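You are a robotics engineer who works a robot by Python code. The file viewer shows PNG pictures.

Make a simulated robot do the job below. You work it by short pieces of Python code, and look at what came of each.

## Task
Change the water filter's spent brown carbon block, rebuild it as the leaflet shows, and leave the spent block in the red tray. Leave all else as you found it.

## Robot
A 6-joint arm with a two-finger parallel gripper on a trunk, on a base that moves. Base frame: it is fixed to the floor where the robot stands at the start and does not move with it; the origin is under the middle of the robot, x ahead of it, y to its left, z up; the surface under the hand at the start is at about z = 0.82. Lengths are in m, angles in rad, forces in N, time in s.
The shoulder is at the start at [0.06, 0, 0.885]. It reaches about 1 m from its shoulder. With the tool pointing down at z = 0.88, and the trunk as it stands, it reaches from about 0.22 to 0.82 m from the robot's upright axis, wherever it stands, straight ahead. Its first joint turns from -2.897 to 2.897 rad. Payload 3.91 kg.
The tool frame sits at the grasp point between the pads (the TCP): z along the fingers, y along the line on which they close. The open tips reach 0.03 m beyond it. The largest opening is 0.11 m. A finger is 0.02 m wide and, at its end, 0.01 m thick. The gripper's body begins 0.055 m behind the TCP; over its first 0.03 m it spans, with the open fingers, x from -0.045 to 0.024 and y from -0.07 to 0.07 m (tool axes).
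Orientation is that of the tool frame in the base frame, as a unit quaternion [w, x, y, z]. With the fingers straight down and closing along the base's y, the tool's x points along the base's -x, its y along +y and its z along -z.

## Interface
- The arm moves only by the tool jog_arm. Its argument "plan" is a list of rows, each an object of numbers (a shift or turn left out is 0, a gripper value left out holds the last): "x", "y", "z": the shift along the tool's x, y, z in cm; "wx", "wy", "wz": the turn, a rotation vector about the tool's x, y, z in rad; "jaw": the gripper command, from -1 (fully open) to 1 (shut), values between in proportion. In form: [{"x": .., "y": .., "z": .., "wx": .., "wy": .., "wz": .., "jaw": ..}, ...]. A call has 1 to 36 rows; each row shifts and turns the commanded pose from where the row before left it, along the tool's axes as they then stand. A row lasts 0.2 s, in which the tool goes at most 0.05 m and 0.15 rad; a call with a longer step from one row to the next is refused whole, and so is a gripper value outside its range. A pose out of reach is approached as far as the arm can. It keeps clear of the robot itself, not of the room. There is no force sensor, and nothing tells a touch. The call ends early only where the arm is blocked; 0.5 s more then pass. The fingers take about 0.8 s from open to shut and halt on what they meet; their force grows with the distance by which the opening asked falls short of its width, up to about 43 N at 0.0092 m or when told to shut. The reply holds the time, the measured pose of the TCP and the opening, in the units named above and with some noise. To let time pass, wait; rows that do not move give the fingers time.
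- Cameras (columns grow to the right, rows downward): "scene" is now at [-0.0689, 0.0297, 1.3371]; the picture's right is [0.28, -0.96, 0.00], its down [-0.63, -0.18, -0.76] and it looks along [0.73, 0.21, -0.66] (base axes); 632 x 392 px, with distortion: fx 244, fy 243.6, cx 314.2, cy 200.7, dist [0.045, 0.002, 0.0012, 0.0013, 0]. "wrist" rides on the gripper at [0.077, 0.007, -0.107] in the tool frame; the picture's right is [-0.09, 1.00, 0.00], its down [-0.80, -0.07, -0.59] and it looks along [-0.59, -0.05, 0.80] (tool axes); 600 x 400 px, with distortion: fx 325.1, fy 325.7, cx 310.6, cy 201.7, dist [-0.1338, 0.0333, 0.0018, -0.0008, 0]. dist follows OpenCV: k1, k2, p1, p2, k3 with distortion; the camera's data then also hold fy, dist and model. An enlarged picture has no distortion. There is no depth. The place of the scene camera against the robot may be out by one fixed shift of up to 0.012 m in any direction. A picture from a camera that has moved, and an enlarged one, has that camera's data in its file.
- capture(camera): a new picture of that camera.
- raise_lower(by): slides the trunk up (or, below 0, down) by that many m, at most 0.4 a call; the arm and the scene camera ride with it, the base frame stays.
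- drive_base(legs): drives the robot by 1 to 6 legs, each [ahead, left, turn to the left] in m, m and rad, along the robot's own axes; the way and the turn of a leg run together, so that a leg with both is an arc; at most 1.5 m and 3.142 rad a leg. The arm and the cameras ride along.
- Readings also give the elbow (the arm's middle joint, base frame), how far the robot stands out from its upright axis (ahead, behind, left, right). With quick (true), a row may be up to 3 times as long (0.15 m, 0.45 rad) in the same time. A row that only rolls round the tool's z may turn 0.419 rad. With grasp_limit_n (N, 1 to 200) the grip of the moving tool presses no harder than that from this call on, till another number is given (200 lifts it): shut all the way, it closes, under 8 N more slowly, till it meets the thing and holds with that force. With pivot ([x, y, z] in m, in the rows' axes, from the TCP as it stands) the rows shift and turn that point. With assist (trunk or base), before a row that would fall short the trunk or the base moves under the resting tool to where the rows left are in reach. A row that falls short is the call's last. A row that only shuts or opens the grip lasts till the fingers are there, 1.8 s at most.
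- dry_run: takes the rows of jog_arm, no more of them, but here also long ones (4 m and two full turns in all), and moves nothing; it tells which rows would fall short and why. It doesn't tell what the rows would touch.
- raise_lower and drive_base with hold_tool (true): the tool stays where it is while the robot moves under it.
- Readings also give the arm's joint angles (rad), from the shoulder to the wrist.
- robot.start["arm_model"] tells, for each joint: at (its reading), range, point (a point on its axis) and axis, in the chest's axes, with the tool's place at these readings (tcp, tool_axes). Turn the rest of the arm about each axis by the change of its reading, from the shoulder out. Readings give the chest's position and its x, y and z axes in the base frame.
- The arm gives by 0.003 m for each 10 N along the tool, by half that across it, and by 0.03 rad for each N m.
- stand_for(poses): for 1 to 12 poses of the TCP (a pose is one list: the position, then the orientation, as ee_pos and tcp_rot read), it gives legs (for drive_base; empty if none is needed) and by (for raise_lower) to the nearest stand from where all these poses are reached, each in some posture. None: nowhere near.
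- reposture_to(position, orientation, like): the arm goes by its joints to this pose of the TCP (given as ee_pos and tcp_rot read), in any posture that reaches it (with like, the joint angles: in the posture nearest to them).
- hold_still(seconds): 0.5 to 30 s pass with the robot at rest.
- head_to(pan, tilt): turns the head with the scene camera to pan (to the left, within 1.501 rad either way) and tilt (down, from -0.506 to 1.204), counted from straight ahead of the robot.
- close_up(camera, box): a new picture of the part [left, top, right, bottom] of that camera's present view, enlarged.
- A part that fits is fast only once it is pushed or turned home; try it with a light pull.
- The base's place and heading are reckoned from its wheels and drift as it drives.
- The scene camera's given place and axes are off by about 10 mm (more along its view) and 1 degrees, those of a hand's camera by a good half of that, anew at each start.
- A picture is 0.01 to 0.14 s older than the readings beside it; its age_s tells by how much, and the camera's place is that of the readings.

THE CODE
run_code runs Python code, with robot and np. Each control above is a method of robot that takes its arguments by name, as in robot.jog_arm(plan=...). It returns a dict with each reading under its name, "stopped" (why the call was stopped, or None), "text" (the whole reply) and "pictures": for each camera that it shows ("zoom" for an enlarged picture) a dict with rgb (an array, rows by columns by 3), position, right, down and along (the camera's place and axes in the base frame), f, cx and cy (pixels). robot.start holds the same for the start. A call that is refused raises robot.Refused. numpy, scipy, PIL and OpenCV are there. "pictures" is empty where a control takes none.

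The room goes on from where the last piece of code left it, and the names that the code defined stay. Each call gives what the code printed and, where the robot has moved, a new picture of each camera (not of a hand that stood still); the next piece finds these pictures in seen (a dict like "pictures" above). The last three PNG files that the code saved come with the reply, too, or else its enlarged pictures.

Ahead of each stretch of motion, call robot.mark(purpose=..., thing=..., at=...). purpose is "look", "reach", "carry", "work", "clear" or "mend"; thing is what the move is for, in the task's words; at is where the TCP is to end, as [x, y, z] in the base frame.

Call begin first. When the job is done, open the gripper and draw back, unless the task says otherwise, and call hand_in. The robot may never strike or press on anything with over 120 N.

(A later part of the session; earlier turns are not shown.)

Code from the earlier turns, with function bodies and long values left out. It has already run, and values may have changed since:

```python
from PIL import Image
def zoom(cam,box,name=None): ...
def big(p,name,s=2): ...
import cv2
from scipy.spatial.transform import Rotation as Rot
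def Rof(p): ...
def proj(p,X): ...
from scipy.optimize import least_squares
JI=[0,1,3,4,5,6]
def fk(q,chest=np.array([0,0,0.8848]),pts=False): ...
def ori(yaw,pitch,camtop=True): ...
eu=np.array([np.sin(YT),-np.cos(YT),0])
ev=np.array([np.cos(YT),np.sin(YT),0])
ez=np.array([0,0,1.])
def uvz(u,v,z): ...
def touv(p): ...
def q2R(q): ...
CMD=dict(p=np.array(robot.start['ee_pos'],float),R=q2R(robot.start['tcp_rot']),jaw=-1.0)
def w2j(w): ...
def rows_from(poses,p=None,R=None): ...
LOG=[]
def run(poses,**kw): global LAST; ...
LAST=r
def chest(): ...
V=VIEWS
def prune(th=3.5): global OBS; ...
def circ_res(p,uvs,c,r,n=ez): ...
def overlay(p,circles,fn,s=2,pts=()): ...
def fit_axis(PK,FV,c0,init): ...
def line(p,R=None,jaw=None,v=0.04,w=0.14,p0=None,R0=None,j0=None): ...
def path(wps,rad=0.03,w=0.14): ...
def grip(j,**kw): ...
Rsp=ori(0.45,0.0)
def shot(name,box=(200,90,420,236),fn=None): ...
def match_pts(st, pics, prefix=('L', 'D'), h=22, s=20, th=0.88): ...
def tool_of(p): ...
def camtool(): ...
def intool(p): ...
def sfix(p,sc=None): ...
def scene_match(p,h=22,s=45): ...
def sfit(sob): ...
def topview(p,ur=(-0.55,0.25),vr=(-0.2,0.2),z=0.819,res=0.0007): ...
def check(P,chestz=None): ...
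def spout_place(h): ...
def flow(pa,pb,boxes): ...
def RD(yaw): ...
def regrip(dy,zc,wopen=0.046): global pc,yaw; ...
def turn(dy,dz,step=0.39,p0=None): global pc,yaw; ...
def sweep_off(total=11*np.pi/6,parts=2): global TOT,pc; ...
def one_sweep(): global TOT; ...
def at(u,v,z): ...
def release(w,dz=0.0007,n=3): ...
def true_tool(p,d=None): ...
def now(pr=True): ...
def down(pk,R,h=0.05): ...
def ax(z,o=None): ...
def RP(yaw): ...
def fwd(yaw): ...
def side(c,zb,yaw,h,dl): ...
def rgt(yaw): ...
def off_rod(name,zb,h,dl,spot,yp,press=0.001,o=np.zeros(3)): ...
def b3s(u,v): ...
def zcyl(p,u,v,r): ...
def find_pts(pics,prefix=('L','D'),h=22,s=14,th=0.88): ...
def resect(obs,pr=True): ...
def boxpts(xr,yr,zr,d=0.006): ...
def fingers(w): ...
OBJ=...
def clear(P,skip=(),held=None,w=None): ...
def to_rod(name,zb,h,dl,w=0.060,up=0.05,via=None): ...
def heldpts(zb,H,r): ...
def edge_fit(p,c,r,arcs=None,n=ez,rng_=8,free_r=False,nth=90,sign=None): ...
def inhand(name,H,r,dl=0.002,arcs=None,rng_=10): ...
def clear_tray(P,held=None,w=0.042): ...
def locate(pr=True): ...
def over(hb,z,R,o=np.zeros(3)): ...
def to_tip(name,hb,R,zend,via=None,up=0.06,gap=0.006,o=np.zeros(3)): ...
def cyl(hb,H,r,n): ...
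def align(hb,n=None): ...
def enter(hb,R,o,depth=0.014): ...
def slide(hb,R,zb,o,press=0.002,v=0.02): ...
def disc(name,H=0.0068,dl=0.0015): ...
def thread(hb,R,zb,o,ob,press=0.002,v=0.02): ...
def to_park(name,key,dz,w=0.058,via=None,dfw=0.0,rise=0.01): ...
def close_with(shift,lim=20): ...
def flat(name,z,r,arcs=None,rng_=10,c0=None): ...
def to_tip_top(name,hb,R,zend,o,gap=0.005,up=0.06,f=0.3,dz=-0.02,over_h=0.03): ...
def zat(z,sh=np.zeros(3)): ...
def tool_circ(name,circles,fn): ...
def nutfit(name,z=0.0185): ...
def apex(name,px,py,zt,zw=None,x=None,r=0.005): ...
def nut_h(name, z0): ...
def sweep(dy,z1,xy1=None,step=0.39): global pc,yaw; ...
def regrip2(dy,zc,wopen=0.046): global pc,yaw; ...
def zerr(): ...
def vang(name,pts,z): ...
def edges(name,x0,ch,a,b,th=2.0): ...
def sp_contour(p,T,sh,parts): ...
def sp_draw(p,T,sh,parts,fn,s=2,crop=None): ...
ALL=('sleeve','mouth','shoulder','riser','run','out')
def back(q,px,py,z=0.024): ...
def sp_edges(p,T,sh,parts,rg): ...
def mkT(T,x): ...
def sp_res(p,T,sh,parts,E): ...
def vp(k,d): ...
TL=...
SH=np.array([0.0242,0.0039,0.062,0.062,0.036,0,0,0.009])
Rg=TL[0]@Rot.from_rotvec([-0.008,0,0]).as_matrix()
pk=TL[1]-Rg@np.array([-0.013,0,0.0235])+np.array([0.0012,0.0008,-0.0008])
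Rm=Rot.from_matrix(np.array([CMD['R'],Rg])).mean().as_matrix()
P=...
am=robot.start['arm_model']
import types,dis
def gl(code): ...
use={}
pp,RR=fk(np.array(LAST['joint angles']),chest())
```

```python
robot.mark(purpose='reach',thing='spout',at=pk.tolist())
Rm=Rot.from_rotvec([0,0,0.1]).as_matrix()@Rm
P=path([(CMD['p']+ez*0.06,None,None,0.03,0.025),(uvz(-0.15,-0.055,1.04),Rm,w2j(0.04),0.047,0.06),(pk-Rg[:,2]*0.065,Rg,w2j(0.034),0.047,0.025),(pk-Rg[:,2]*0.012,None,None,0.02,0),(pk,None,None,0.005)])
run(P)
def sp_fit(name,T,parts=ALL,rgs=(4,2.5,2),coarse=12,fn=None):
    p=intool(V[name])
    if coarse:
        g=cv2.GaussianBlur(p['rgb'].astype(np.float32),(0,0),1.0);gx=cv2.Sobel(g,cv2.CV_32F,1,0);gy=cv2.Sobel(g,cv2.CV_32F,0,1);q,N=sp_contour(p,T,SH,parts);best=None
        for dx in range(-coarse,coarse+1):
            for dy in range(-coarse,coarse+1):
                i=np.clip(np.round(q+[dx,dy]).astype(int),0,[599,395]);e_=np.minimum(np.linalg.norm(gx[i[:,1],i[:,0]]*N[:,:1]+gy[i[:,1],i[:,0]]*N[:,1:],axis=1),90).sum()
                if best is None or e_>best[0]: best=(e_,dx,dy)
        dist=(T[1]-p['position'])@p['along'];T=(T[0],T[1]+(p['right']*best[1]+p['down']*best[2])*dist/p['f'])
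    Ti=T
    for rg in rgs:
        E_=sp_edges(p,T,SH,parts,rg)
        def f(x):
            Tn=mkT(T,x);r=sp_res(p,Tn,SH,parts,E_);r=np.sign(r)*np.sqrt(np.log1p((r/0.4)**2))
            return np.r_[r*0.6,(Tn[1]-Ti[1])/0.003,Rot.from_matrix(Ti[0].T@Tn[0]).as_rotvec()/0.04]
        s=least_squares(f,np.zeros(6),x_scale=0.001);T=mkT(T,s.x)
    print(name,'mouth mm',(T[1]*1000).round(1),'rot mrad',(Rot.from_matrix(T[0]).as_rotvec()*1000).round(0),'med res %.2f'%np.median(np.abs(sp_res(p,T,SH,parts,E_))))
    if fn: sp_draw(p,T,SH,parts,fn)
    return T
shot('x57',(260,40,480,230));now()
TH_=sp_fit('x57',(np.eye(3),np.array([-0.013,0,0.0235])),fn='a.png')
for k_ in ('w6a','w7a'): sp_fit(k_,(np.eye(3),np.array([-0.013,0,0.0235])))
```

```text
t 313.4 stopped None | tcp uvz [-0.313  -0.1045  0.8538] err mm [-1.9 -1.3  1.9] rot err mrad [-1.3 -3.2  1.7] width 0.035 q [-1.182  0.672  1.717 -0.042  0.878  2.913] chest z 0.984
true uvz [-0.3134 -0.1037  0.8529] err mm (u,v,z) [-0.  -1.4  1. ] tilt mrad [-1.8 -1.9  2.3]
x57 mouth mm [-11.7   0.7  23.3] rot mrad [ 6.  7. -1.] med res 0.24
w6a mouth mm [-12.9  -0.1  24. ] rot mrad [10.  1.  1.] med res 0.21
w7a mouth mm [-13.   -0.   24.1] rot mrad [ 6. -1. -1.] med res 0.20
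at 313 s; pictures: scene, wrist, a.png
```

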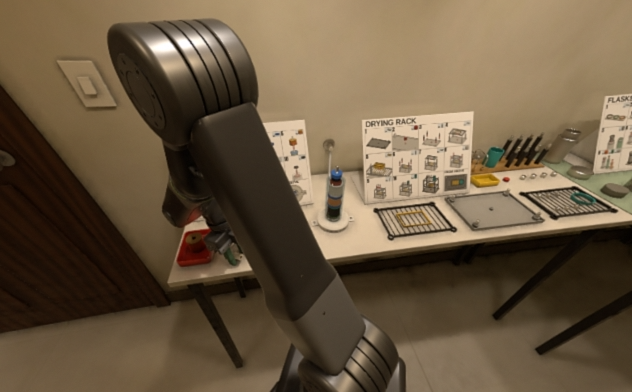

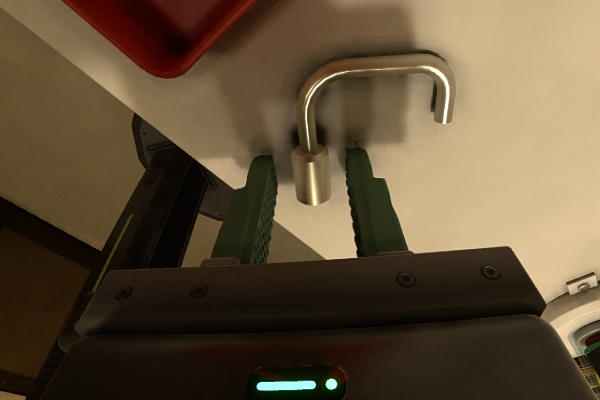

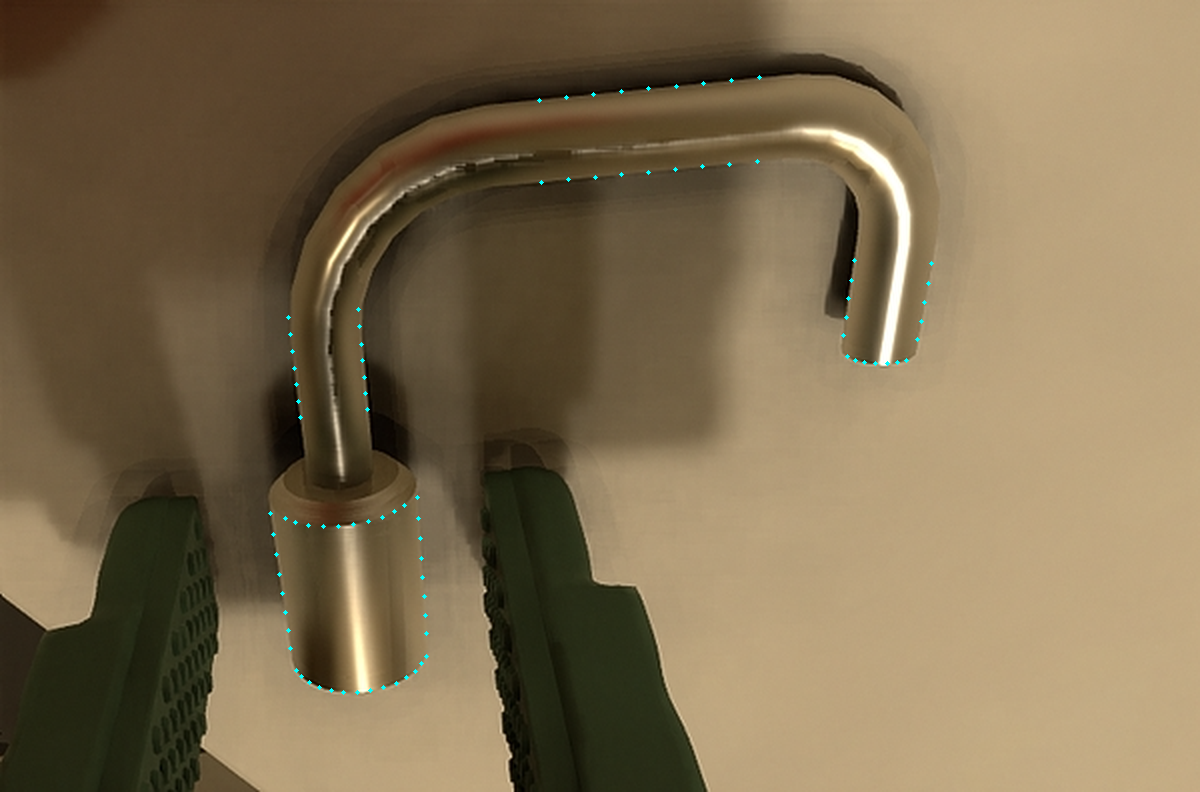

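```python
close_with(Rg@np.array([0.001,0.0007,0]),40)
shot('x58',(260,40,480,230));now()
TS=sp_fit('x58',(np.eye(3),np.array([-0.0127,0,0.0233])),fn='a.png')
# the earlier carry, for reference
for p_,R_,r in LOG[:12]: print(r['time'],touv(p_),touv(np.array(r['ee_pos'])),r['width'],np.array(r['joint angles'])[JI])
```

```text
t 314.9 stopped None | tcp uvz [-0.3141 -0.1057  0.8539] err mm [-4.2 -1.7  2.1] rot err mrad [-2.6 -1.7  1.6] width 0.0168 q [-1.18   0.674  1.714 -0.042  0.88   2.913] chest z 0.984
true uvz [-0.3125 -0.1047  0.8522] err mm (u,v,z) [ 1.3 -3.5  0.4] tilt mrad [-2.3 -3.4  3. ]
x58 mouth mm [-12.6  -0.1  23.4] rot mrad [6. 6. 3.] med res 0.24
6.6 [ 0.0038 -0.1283  1.07  ] [ 0.0039 -0.1288  1.071 ] 0.05 [0.412 0.138 2.327 2.157 1.148 0.546]
8.5 [ 0.0001 -0.0226  1.044 ] [-0.0005 -0.0238  1.0452] 0.0359 [0.122 0.414 2.164 2.491 1.101 0.328]
9.0 [ 0.0001 -0.0226  1.044 ] [-0.0006 -0.0242  1.0448] 0.0171 [0.124 0.422 2.166 2.494 1.119 0.319]
10.5 [ 0.0001 -0.0226  1.056 ] [ 0.0001 -0.0232  1.0561] 0.0171 [0.122 0.374 2.154 2.473 1.065 0.363]
15.3 [-0.3091 -0.1034  0.8565] [-0.3084 -0.1046  0.8588] 0.0171 [-1.124  0.625  1.754  0.089  0.782  2.752]
16.2 [-0.3091 -0.1034  0.8505] [-0.3092 -0.104   0.8521] 0.0171 [-1.124  0.639  1.758  0.091  0.768  2.751]
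16.6 [-0.3091 -0.1034  0.8485] [-0.3094 -0.1041  0.852 ] 0.0171 [-1.124  0.637  1.758  0.089  0.764  2.752]
17.5 [-0.3091 -0.1034  0.851 ] [-0.3094 -0.1039  0.8523] 0.0297 [-1.126  0.635  1.759  0.089  0.766  2.754]
20.7 [0.0001 0.0004 1.085 ] [-0.0002  0.0004  1.0857] 0.0499 [-0.398  0.393  1.346 -0.002  1.403  2.74 ]
21.8 [-0.0001  0.0003  1.0405] [0.0003 0.0007 1.0417] 0.0457 [-0.401  0.428  1.428 -0.003  1.285  2.833]
22.9 [-0.0001  0.0003  1.0405] [0.0007 0.0005 1.0418] 0.0329 [-0.401  0.428  1.426 -0.005  1.286  2.833]
23.8 [-0.0001  0.0003  1.0445] [0.0006 0.0006 1.0418] 0.0329 [-0.401  0.428  1.428 -0.005  1.288  2.834]
at 315 s; pictures: scene, wrist, a.png
```

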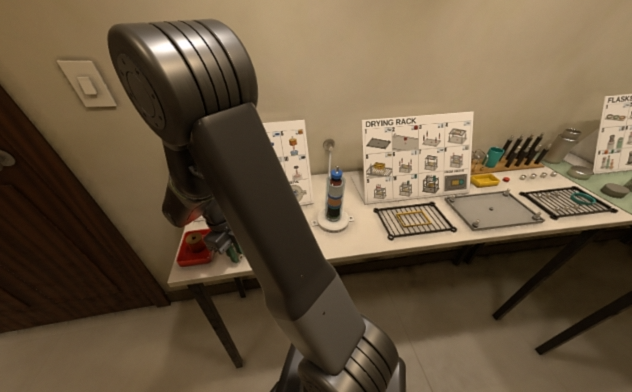

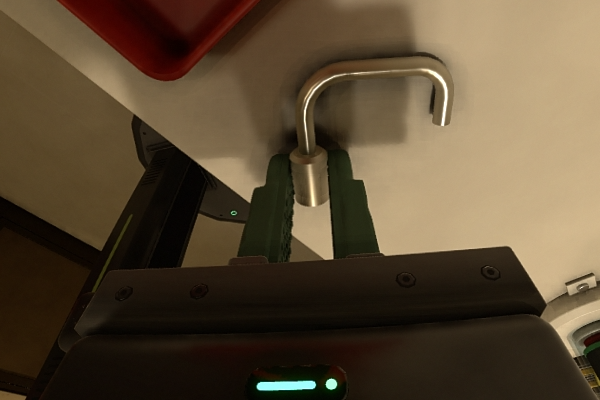

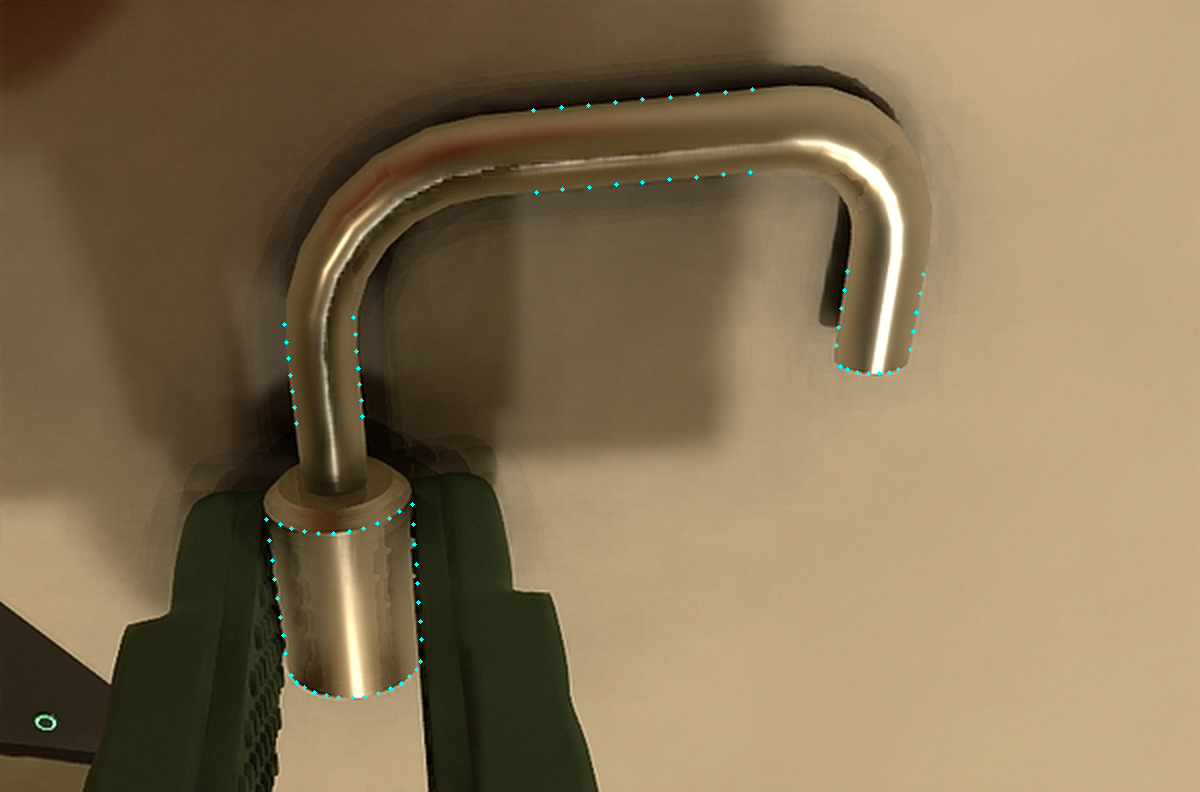

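```python
HB=TS[1].copy();R=Rsp
OS=0.0012*ev
t1=over(HB,1.0452+0.03,R,OS);t2=over(HB,1.0452+0.0035,R,OS)-ez*0.0007
P=path([(CMD['p']+ez*0.05,None,None,0.03,0.025),(uvz(-0.24,-0.10,0.975),ori(1.5,1.15),None,0.045,0.04),(uvz(-0.10,-0.075,1.085),ori(1.15,0.45),None,0.045,0.04),(t1,R,None,0.04,0.012),(t2,None,None,0.01)])
out=check(P)
SPP=np.array([[0,0,0.009],[0,0,-0.009],[0,0.009,0],[0,-0.009,0]]+[[x_,0,0] for x_ in np.linspace(0,0.066,8)]+[[0.066,y_,0] for y_ in np.linspace(0,0.066,8)]+[[x_,y_,0] for x_ in np.linspace(0.036,0.066,4) for y_ in (0.058,0.066)])@TS[0].T+TS[1]
clear(P,held=SPP,w=0.017)
print(np.hstack([np.array([touv(p[0]) for p in P]),out[:,:6]]).round(3))
print(robot.dry_run(plan=rows_from(P))['text'][:200])
```

```text
rows 20 max step 0.24 min [-1.17  0.07  1.68 -0.04  0.69  0.38  0.  ] max [0.122 0.644 2.143 2.466 1.048 2.903 0.   ]
clear mm {'rod': np.float64(2.0), 'tray': np.float64(6.3), 'table': np.float64(11.0), 'nut2': np.float64(23.4)}
[[-0.314 -0.101  0.871 -1.172  0.644  1.695 -0.038  0.929  2.903]
 [-0.31  -0.101  0.899 -1.165  0.586  1.681 -0.037  1.     2.893]
 [-0.296 -0.101  0.92  -1.119  0.49   1.748  0.01   0.9    2.803]
 [-0.277 -0.101  0.938 -1.053  0.398  1.81   0.089  0.806  2.67 ]
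 [-0.258 -0.1    0.957 -0.97   0.315  1.853  0.212  0.738  2.488]
 [-0.239 -0.099  0.974 -0.864  0.248  1.875  0.383  0.709  2.252]
 [-0.214 -0.095  0.995 -0.752  0.178  1.897  0.525  0.685  2.104]
 [-0.189 -0.091  1.015 -0.62   0.126  1.905  0.697  0.695  1.925]
 [-0.164 -0.086  1.035 -0.473  0.09   1.906  0.879  0.739  1.742]
 [-0.139 -0.082  1.054 -0.321  0.071  1.903  1.052  0.811  1.577]
 [-0.114 -0.076  1.072 -0.173  0.072  1.9    1.212  0.898  1.438]
 [-0.092 -0.069  1.082 -0.073  0.084  1.913  1.354  0.923  1.325]
 [-0.075 -0.062  1.085 -0.022  0.085  1.947  1.499  0.874  1.216]
 [-0.059 -0.053  1.086  0.026  0.104  1.982  1.674  0.842  1.071]
 [-0.042 -0.044  1.087  0.068  0.137  2.019  1.876  0.834  0.903]
 [-0.025 -0.035  1.087  0.1    0.182  2.058  2.094  0.857  0.723]
 [-0.008 -0.026  1.087  0.114  0.238  2.096  2.319  0.912  0.547]
 [-0.    -0.022  1.08   0.116  0.292  2.122  2.436  0.974  0.446]
 [ 0.    -0.022  1.07   0.12   0.327  2.133  2.452  1.011  0.413]
 [ 0.    -0.022  1.061  0.122  0.363  2.143  2.466  1.048  0.38 ]]
every row is in reach
at 315 s; pictures: scene, wrist
```

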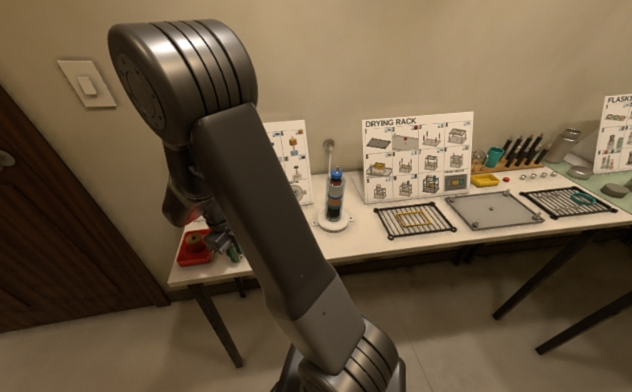

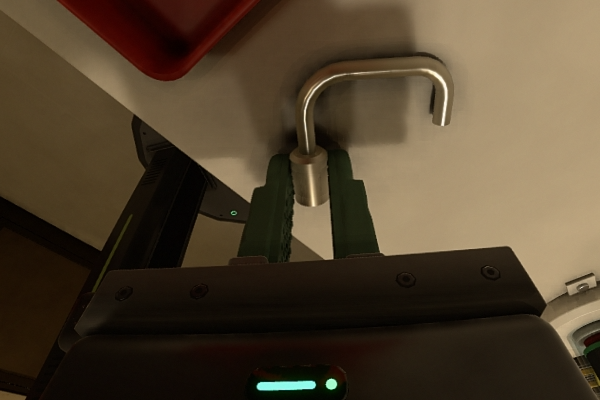

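```python
t2=over(HB,1.0452+0.005,R,OS)-ez*0.0007
P=path([(CMD['p']+ez*0.05,None,None,0.03,0.025),(uvz(-0.24,-0.10,0.975),ori(1.5,1.15),None,0.045,0.04),(uvz(-0.10,-0.075,1.088),ori(1.15,0.45),None,0.045,0.04),(t1+ez*0.003,R,None,0.04,0.012),(t2,None,None,0.01)])
clear(P[:-3],held=SPP,w=0.017)
robot.mark(purpose='carry',thing='spout: set it on the rod',at=over(HB,1.031,R).tolist())
run(P)
shot('x59',(260,40,480,230))
TS2=sp_fit('x59',TS,coarse=3,fn='a.png')
r_=align(TS2[1],TS2[0][:,0])
shot('x60',(270,150,360,240),'b.png');now();
```

```text
clear mm {'tray': np.float64(6.3), 'table': np.float64(10.5), 'rod': np.float64(30.2)}
t 320.1 stopped None | tcp uvz [ 0.     -0.0229  1.0629] err mm [-0.6 -0.2  0.8] rot err mrad [-1.3  5.5  0.8] width 0.0168 q [0.119 0.347 2.147 2.463 1.033 0.389] chest z 0.9837
x59 mouth mm [-12.7  -0.   23.4] rot mrad [9. 0. 3.] med res 0.30
13 d [-1.9 -0.1 -0.6 -0.5  0.8 -0.8] res 0.8 true-cmd mm uvz [ 0.1 -1.6  0.9] tilt [-2.8  5.4 -0.3]
hole off axis: fwd -0.6 right 0.1 mm, gap 4.9 mm lean mrad [6.2 0.3]
true uvz [ 0.0009 -0.022   1.0637] err mm (u,v,z) [0.8 0.3 1.6] tilt mrad [-2.3  4.7  0.5]
at 320 s; pictures: scene, wrist, a.png, b.png
```

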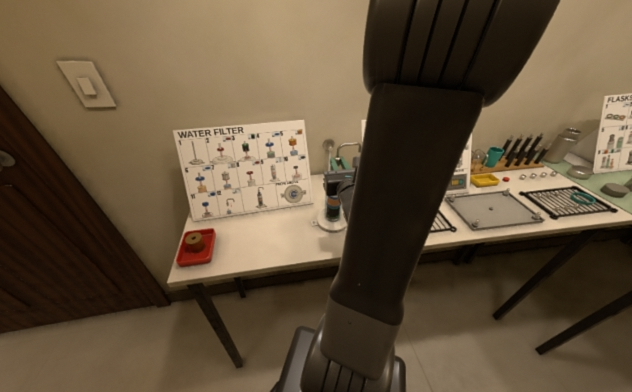

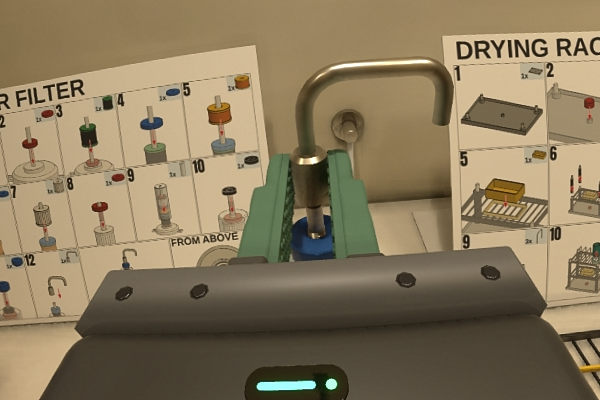

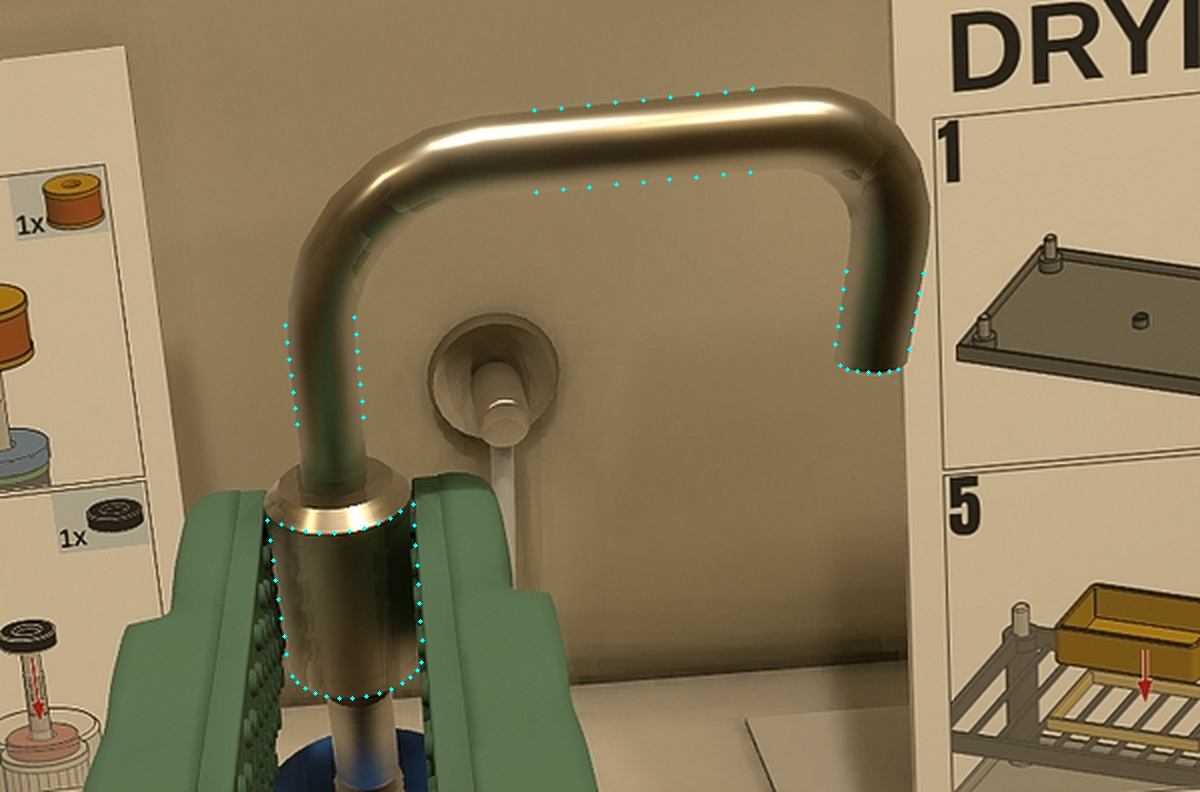

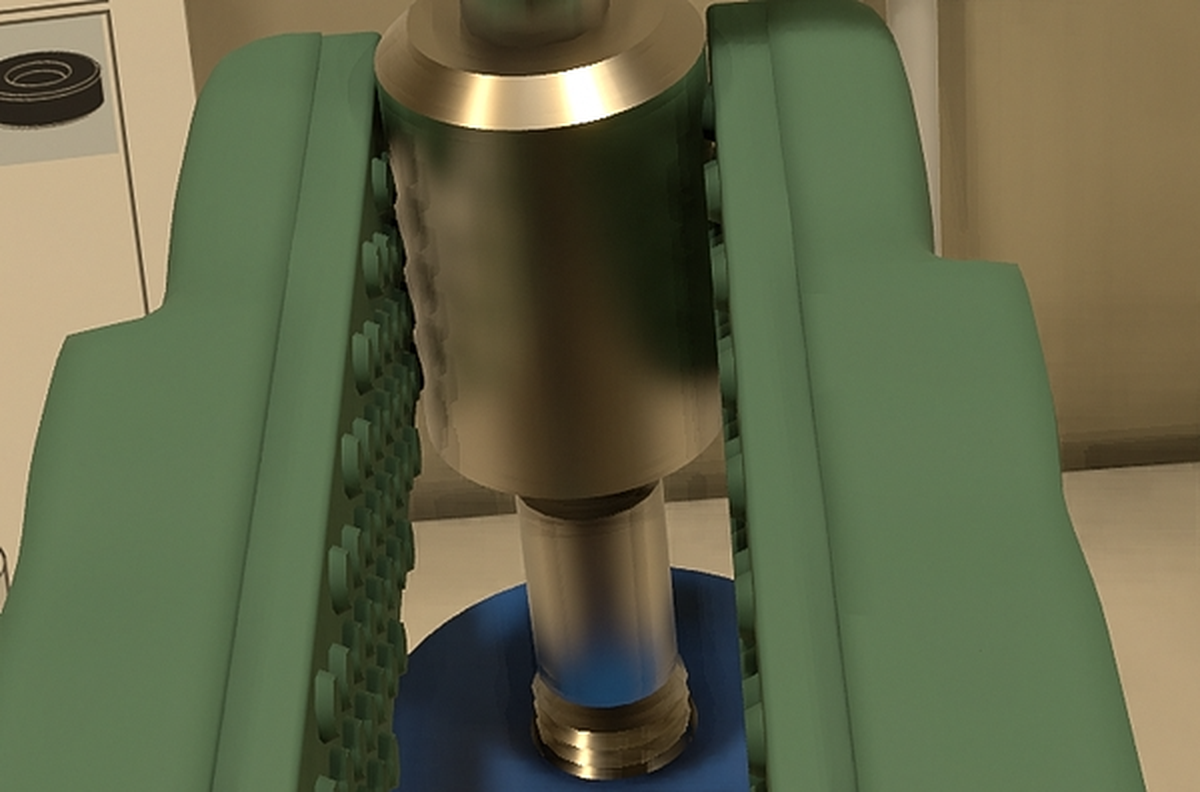

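```python
q=intool(V['x60'])
for dx_ in (0.006,0.010,0.014,0.018,0.022,0.026):
    X=TS2[1]-TS2[0][:,0]*dx_;print(dx_,((proj(q,X)[0]+0.5)*2-0.5).round(1))
im=V['x60']['rgb'].astype(float)
for row in (270,290,310):
    g=np.linalg.norm(np.gradient(im[row-2:row+3].mean(0),axis=0),axis=1);l=250+np.argmax(g[250:272]);r2=325+np.argmax(g[325:345]);print(row*2,l*2,r2*2,(l+r2)+0.5)
print('px/mm',q['f']*2/165)
```

```text
0.006 [587.1 487. ]
0.01 [592.6 538.8]
0.014 [598.  589.2]
0.018 [603.2 638.4]
0.022 [608.2 686.2]
0.026 [613.1 732.8]
540 520 666 593.5
580 522 670 596.5
620 530 674 602.5
px/mm 17.244848484848486
at 320 s; pictures: none, as the robot has not moved
```

```python
robot.mark(purpose='work',thing='spout: press it home',at=over(HB,1.0318,R).tolist())
pa=CMD['p']-r_[0]*0.8
run(path([(zat(1.060),None,None,0.003,0),(zat(1.0405),None,None,0.003)]))
shot('x61',(220,100,410,226),'a.png');now()
print(flow(V['w4a'],V['x61'],[(225,150,335,215),(262,332,328,360),(345,5,455,110),(0,100,140,330)]))
shot('x62',(260,40,480,230));TS3=sp_fit('x62',TS2,coarse=3)
r2_=locate();print('mouth',touv(r2_[0]+r2_[1]@TS3[1]))
```

```text
t 322.2 stopped None | tcp uvz [ 0.0004 -0.0227  1.0443] err mm [-0.6 -0.8  3.8] rot err mrad [ 1.9 -8.3  0.8] width 0.0168 q [0.124 0.429 2.164 2.496 1.126 0.319] chest z 0.9838
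true uvz [-0.0002 -0.0236  1.0446] err mm (u,v,z) [-0.1 -1.8  4.1] tilt mrad [ 3.2 -6.5  0.2]
[(-0.62, 0.72, 0.996), (0.12, 1.17, 0.988), (1.34, 1.23, 0.995), (0.89, 1.53, 0.991)]
x62 mouth mm [-12.6  -0.   23.1] rot mrad [ 16. -10.   5.] med res 0.24
15 d [ 0.1 -0.2 -0.2 -2.3  0.3 -0.5] res 0.5 true-cmd mm uvz [ 0.3 -1.8  3.8] tilt [ 0.9 -6.3 -0.2]
mouth [ 0.0002 -0.0005  1.0318]
at 322 s; pictures: scene, wrist, a.png
```

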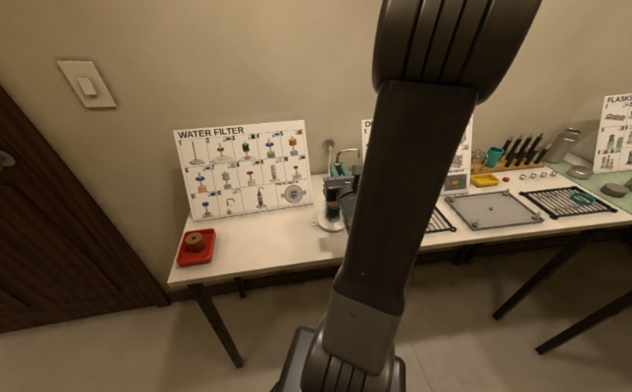

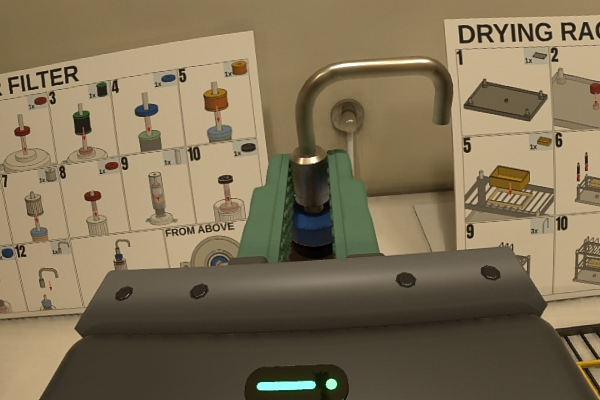

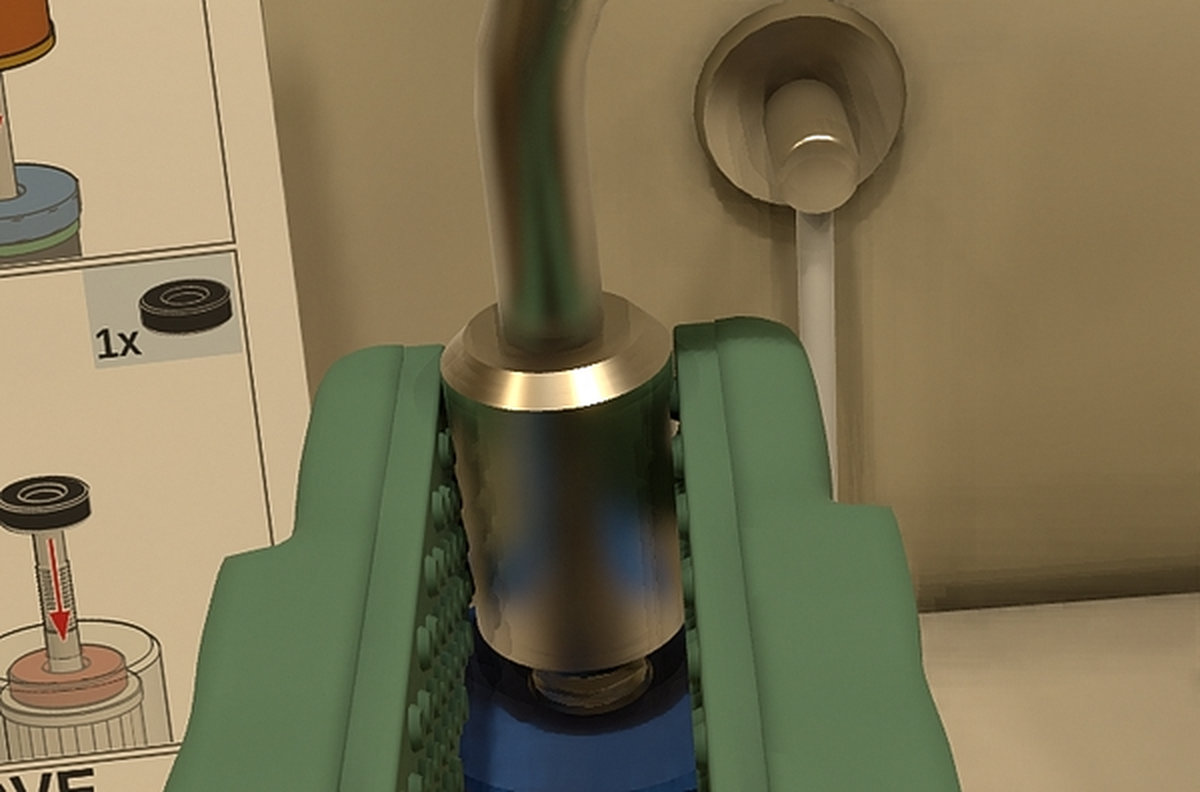

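```python
robot.mark(purpose='work',thing='spout: try it with a light pull',at=zat(1.0448).tolist())
run([(zat(1.0428),R,None),(zat(1.0448),R,None)])
shot('x63',(220,100,410,226),'a.png')
print(flow(V['x61'],V['x63'],[(225,150,335,215),(262,335,328,360),(345,5,455,110)]))
shot('x64',(260,40,480,230));TS3=sp_fit('x64',TS2,coarse=3)
r2_=locate();print('mouth',touv(r2_[0]+r2_[1]@TS3[1]))
```

```text
t 322.7 stopped None | tcp uvz [ 0.0004 -0.0227  1.0444] err mm [-0.6 -0.8 -0.4] rot err mrad [ 0.6 -2.8  3.6] width 0.0168 q [0.124 0.421 2.164 2.491 1.117 0.325] chest z 0.9834
[(0.04, 0.08, 0.999), (0.08, 0.15, 0.997), (0.04, -1.06, 0.999)]
x64 mouth mm [-12.6   0.   23.2] rot mrad [15. -9.  4.] med res 0.25
15 d [-0.2  0.9 -0.4 -0.1 -0.2 -1.2] res 0.6 true-cmd mm uvz [ 0.5 -1.7 -0.3] tilt [ 0.3 -3.6  0.4]
mouth [ 0.0004 -0.0003  1.032 ]
at 323 s; pictures: scene, wrist, a.png
```

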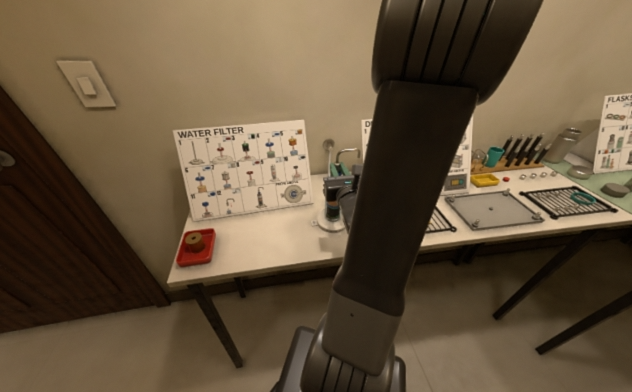

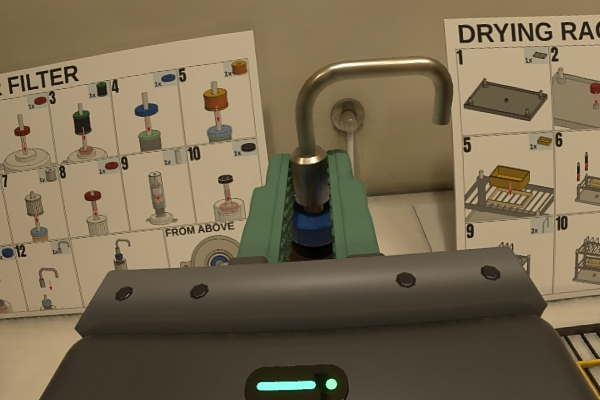

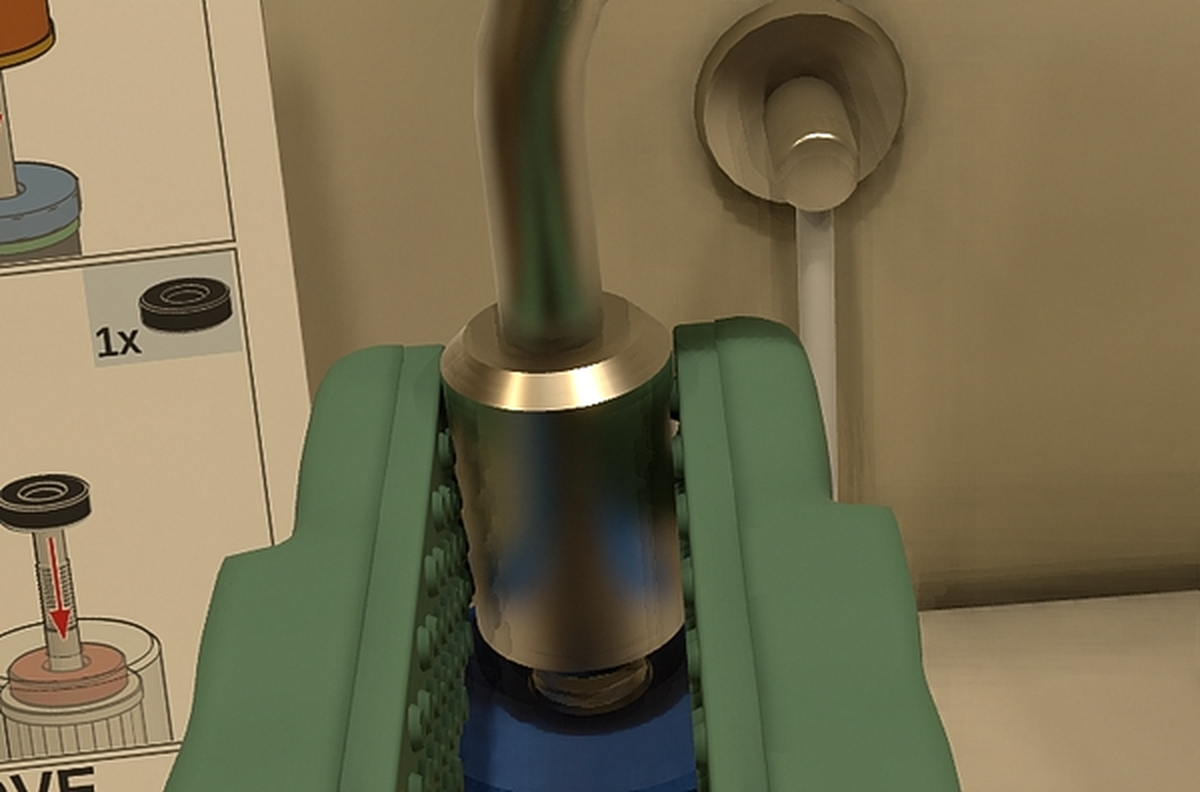

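```python
run([(zat(1.0463),R,None)])
shot('x65',(220,100,410,226),'a.png')
print(flow(V['x61'],V['x65'],[(225,150,335,215),(262,335,328,360),(345,5,455,110)]))
shot('x66',(260,40,480,230));TS3=sp_fit('x66',TS2,coarse=3)
r2_=locate();print('mouth',touv(r2_[0]+r2_[1]@TS3[1]))
```

```text
t 323.1 stopped None | tcp uvz [ 0.0004 -0.0227  1.0446] err mm [-0.6 -0.8 -1.7] rot err mrad [-2.6  5.2 -0.5] width 0.0168 q [0.124 0.414 2.164 2.487 1.103 0.332] chest z 0.9835
[(-0.26, 0.77, 0.997), (0.02, -0.07, 0.991), None]
x66 mouth mm [-12.7  -0.   23.5] rot mrad [ 7.  3. -1.] med res 0.23
15 d [-0.7  0.1 -1.2 -1.5  0.6 -0.2] res 0.5 true-cmd mm uvz [ 0.2 -1.6 -1.5] tilt [-3.2  3.4 -0.1]
mouth [ 0.0001 -0.      1.032 ]
at 323 s; pictures: scene, wrist, a.png
```

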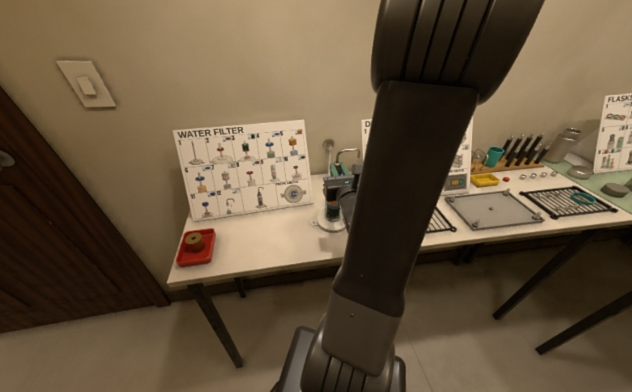

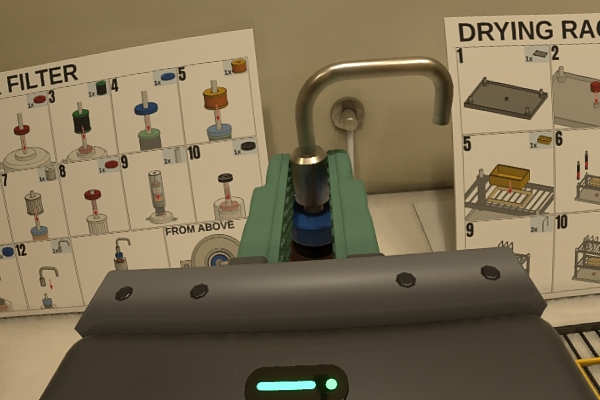

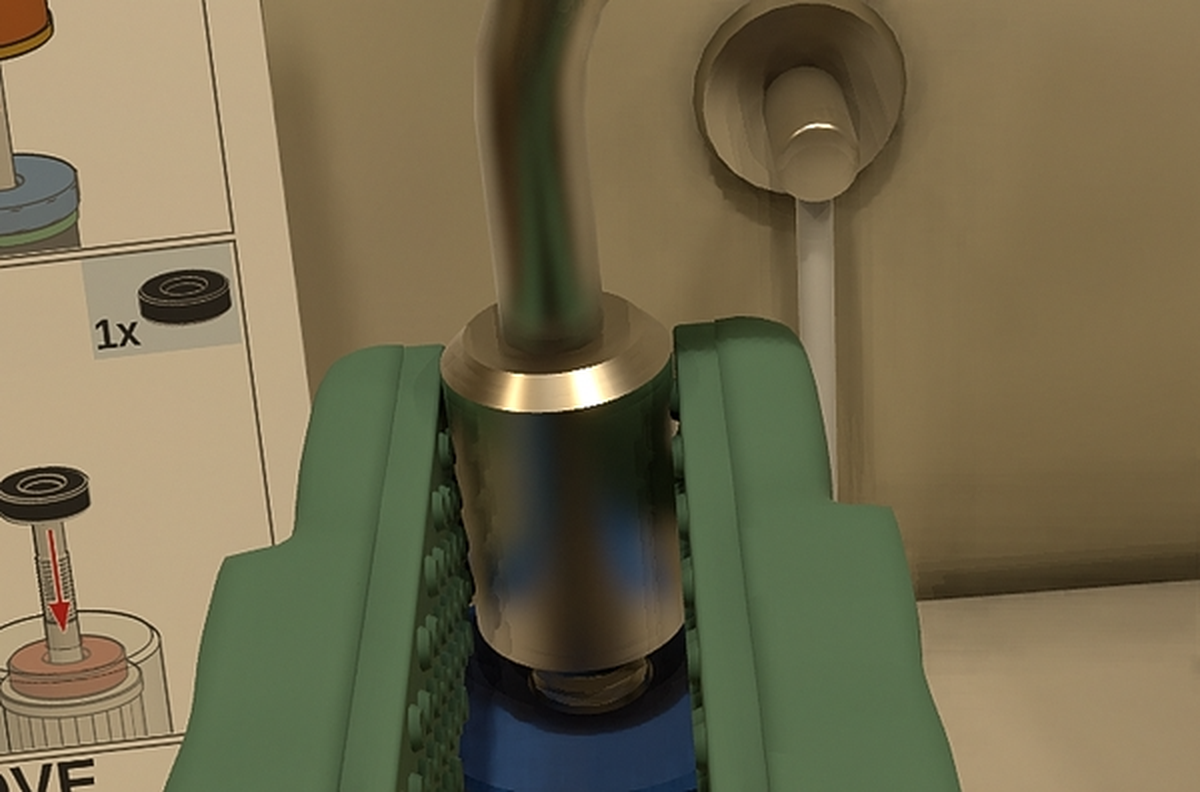

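```python
pe=uvz(0.02,-0.15,1.075)
robot.mark(purpose='clear',thing='spout',at=pe.tolist())
run([(zat(1.0430),R,None)]+[(zat(1.0434),R,w2j(0.038))]*3)
shot('x67',(260,40,480,230));TS4=sp_fit('x67',TS2,coarse=5,fn='a.png')
r2_=locate();print('mouth',touv(r2_[0]+r2_[1]@TS4[1]),'outlet dir (u,v)',(r2_[1]@TS4[0][:,1])@eu,(r2_[1]@TS4[0][:,1])@ev)
P=path([(CMD['p']-ev*0.055,None,None,0.02,0.025),(pe,ori(0.45,0.15),w2j(0.09),0.03)])
check(P);clear(P)
print(robot.dry_run(plan=rows_from(P))['text'][:100])
run(P)
w=zoom('wrist',[180,40,460,280]);big(w,'b.png')
```

```text
t 324.2 stopped None | tcp uvz [ 0.0006 -0.0227  1.0441] err mm [-0.5 -1.   0.7] rot err mrad [0.  0.  0.8] width 0.0377 q [0.124 0.421 2.164 2.489 1.112 0.326] chest z 0.9837
x67 mouth mm [-11.    0.   23.3] rot mrad [11. -1.  2.] med res 0.22
15 d [-0.5  0.2  0.3 -0.7  0.8 -0.2] res 0.5 true-cmd mm uvz [ 0.6 -1.9  0.6] tilt [-1.5 -0.9  0.1]
mouth [ 0.0005 -0.0004  1.0329] outlet dir (u,v) 0.9999342460060601 0.01146348763496957
rows 7 max step 0.17 min [ 0.15 -0.04  2.19  1.87  0.96  0.33  0.  ] max [0.461 0.407 2.282 2.466 1.176 0.881 0.   ]
clear mm {'nut2': np.float64(9.0), 'rod': np.float64(13.9), 'washer2': np.float64(26.9), 'stack': np.float64(33.4)}
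every row is in reach
t 326.6 stopped None | tcp uvz [ 0.0195 -0.1505  1.0762] err mm [-0.7  0.3  1.2] rot err mrad [-2.1  0.6  0.8] width 0.0904 q [ 0.461 -0.044  2.257  1.871  0.956  0.885] chest z 0.9837
at 327 s; pictures: scene, wrist, a.png, b.png
```

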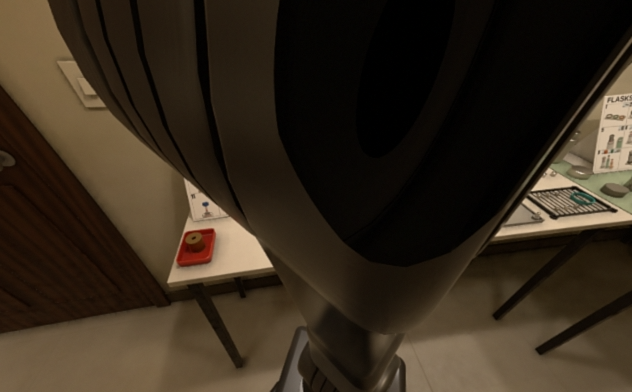

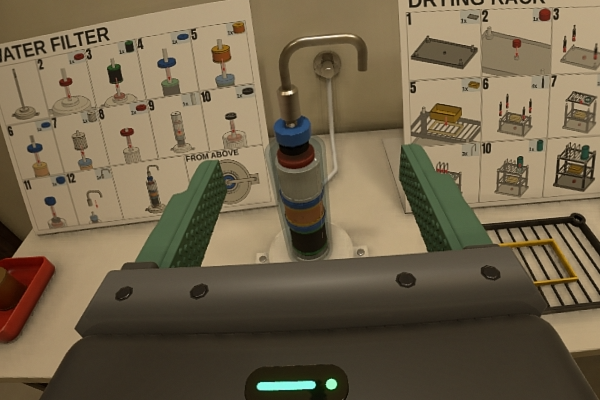

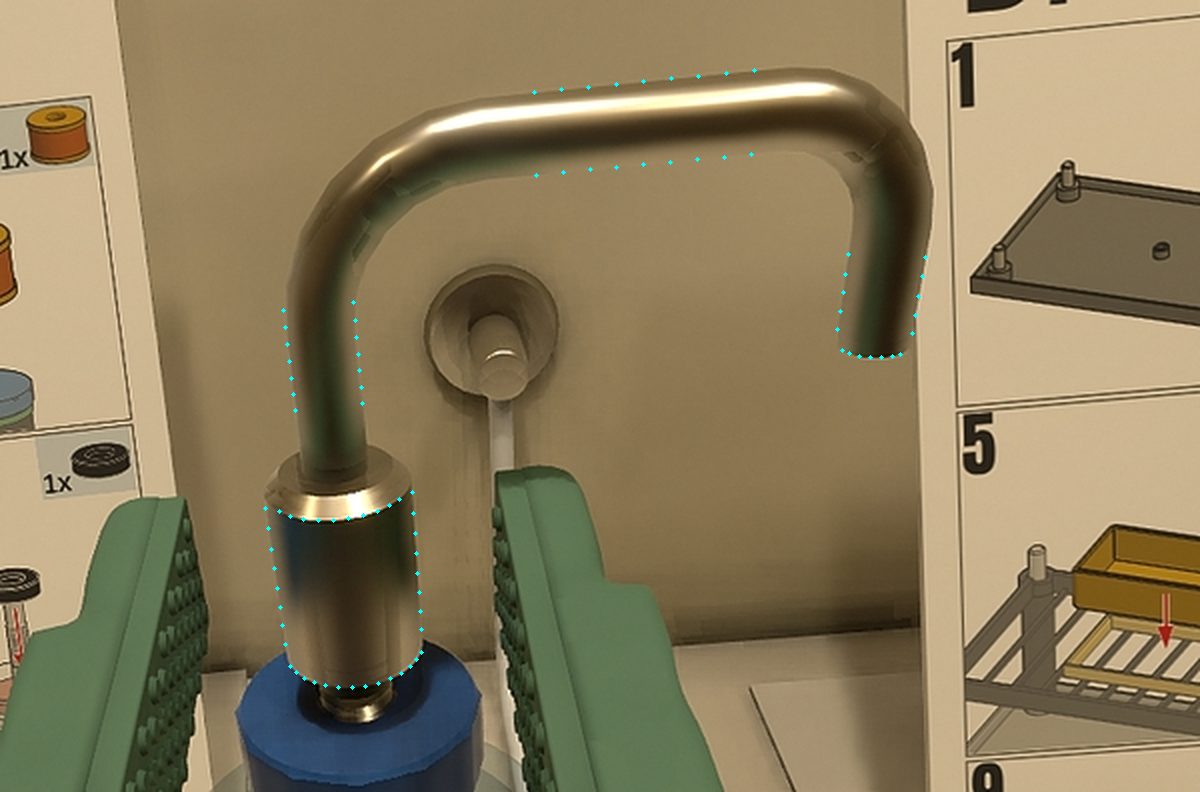

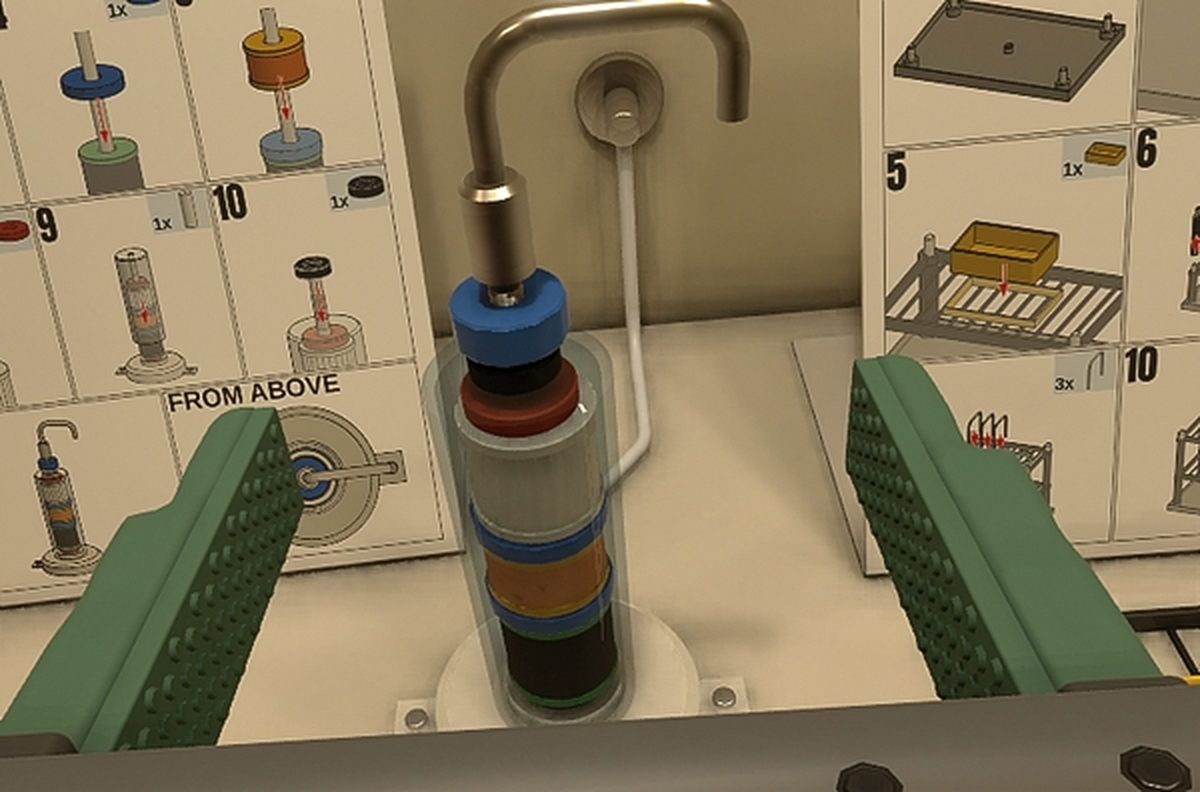

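```python
for a_,b_ in (('x62','x64'),('x62','x66'),('x62','x67')):
    print(a_,b_,flow(V[a_],V[b_],[(145,235,195,275),(160,349,196,368),(230,140,270,195),(330,35,400,100)]))
# resample the original open-finger picture and the new ones into the same view
def remap_to(src,dst):
    ys,xs=np.mgrid[0:dst['rgb'].shape[0],0:dst['rgb'].shape[1]].astype(np.float32)
    As,Ad=Rof(src),Rof(dst)
    return xs,ys
def crop_same(name):
    p=V[name];s=1400/p['f'];M=np.float32([[s,0,150-s*(p['cx'])-(-8)],[0,s,330-s*p['cy']]])
    return cv2.warpAffine(p['rgb'],M,(300,420),flags=cv2.INTER_CUBIC)
im=np.hstack([crop_same(k_) for k_ in ('w3a','w4a','x61','x65','x67')])
Image.fromarray(im).save('a.png')
for k_ in ('w3a','w4a','x61','x65'):
    T_=sp_fit(k_,TS2,parts=('sleeve','mouth','shoulder','riser'),coarse=12)
```

```text
x62 x64 [(0.04, 0.05, 1.0), (0.02, 0.04, 0.996), (0.05, -0.68, 0.996), (0.67, -0.02, 1.0)]
x62 x66 [(0.29, 0.47, 0.991), (0.06, -0.13, 0.991), (0.03, -3.84, 0.997), (-5.12, 0.98, 1.0)]
x62 x67 [(0.16, -5.82, 0.993), (7.92, -19.04, 0.615), (-0.44, -3.31, 0.994), (-10.11, -7.01, 0.999)]
w3a mouth mm [-13.6  -0.2  24. ] rot mrad [ 9. -5.  3.] med res 0.27
w4a mouth mm [-11.9   0.3  22.7] rot mrad [ 9.  6. -2.] med res 0.51
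x61 mouth mm [-14.4  -0.2  25.2] rot mrad [  9. -35.   2.] med res 0.22
x65 mouth mm [-14.5  -0.3  25.4] rot mrad [  9. -26.   2.] med res 0.21
at 327 s; pictures: a.png
```

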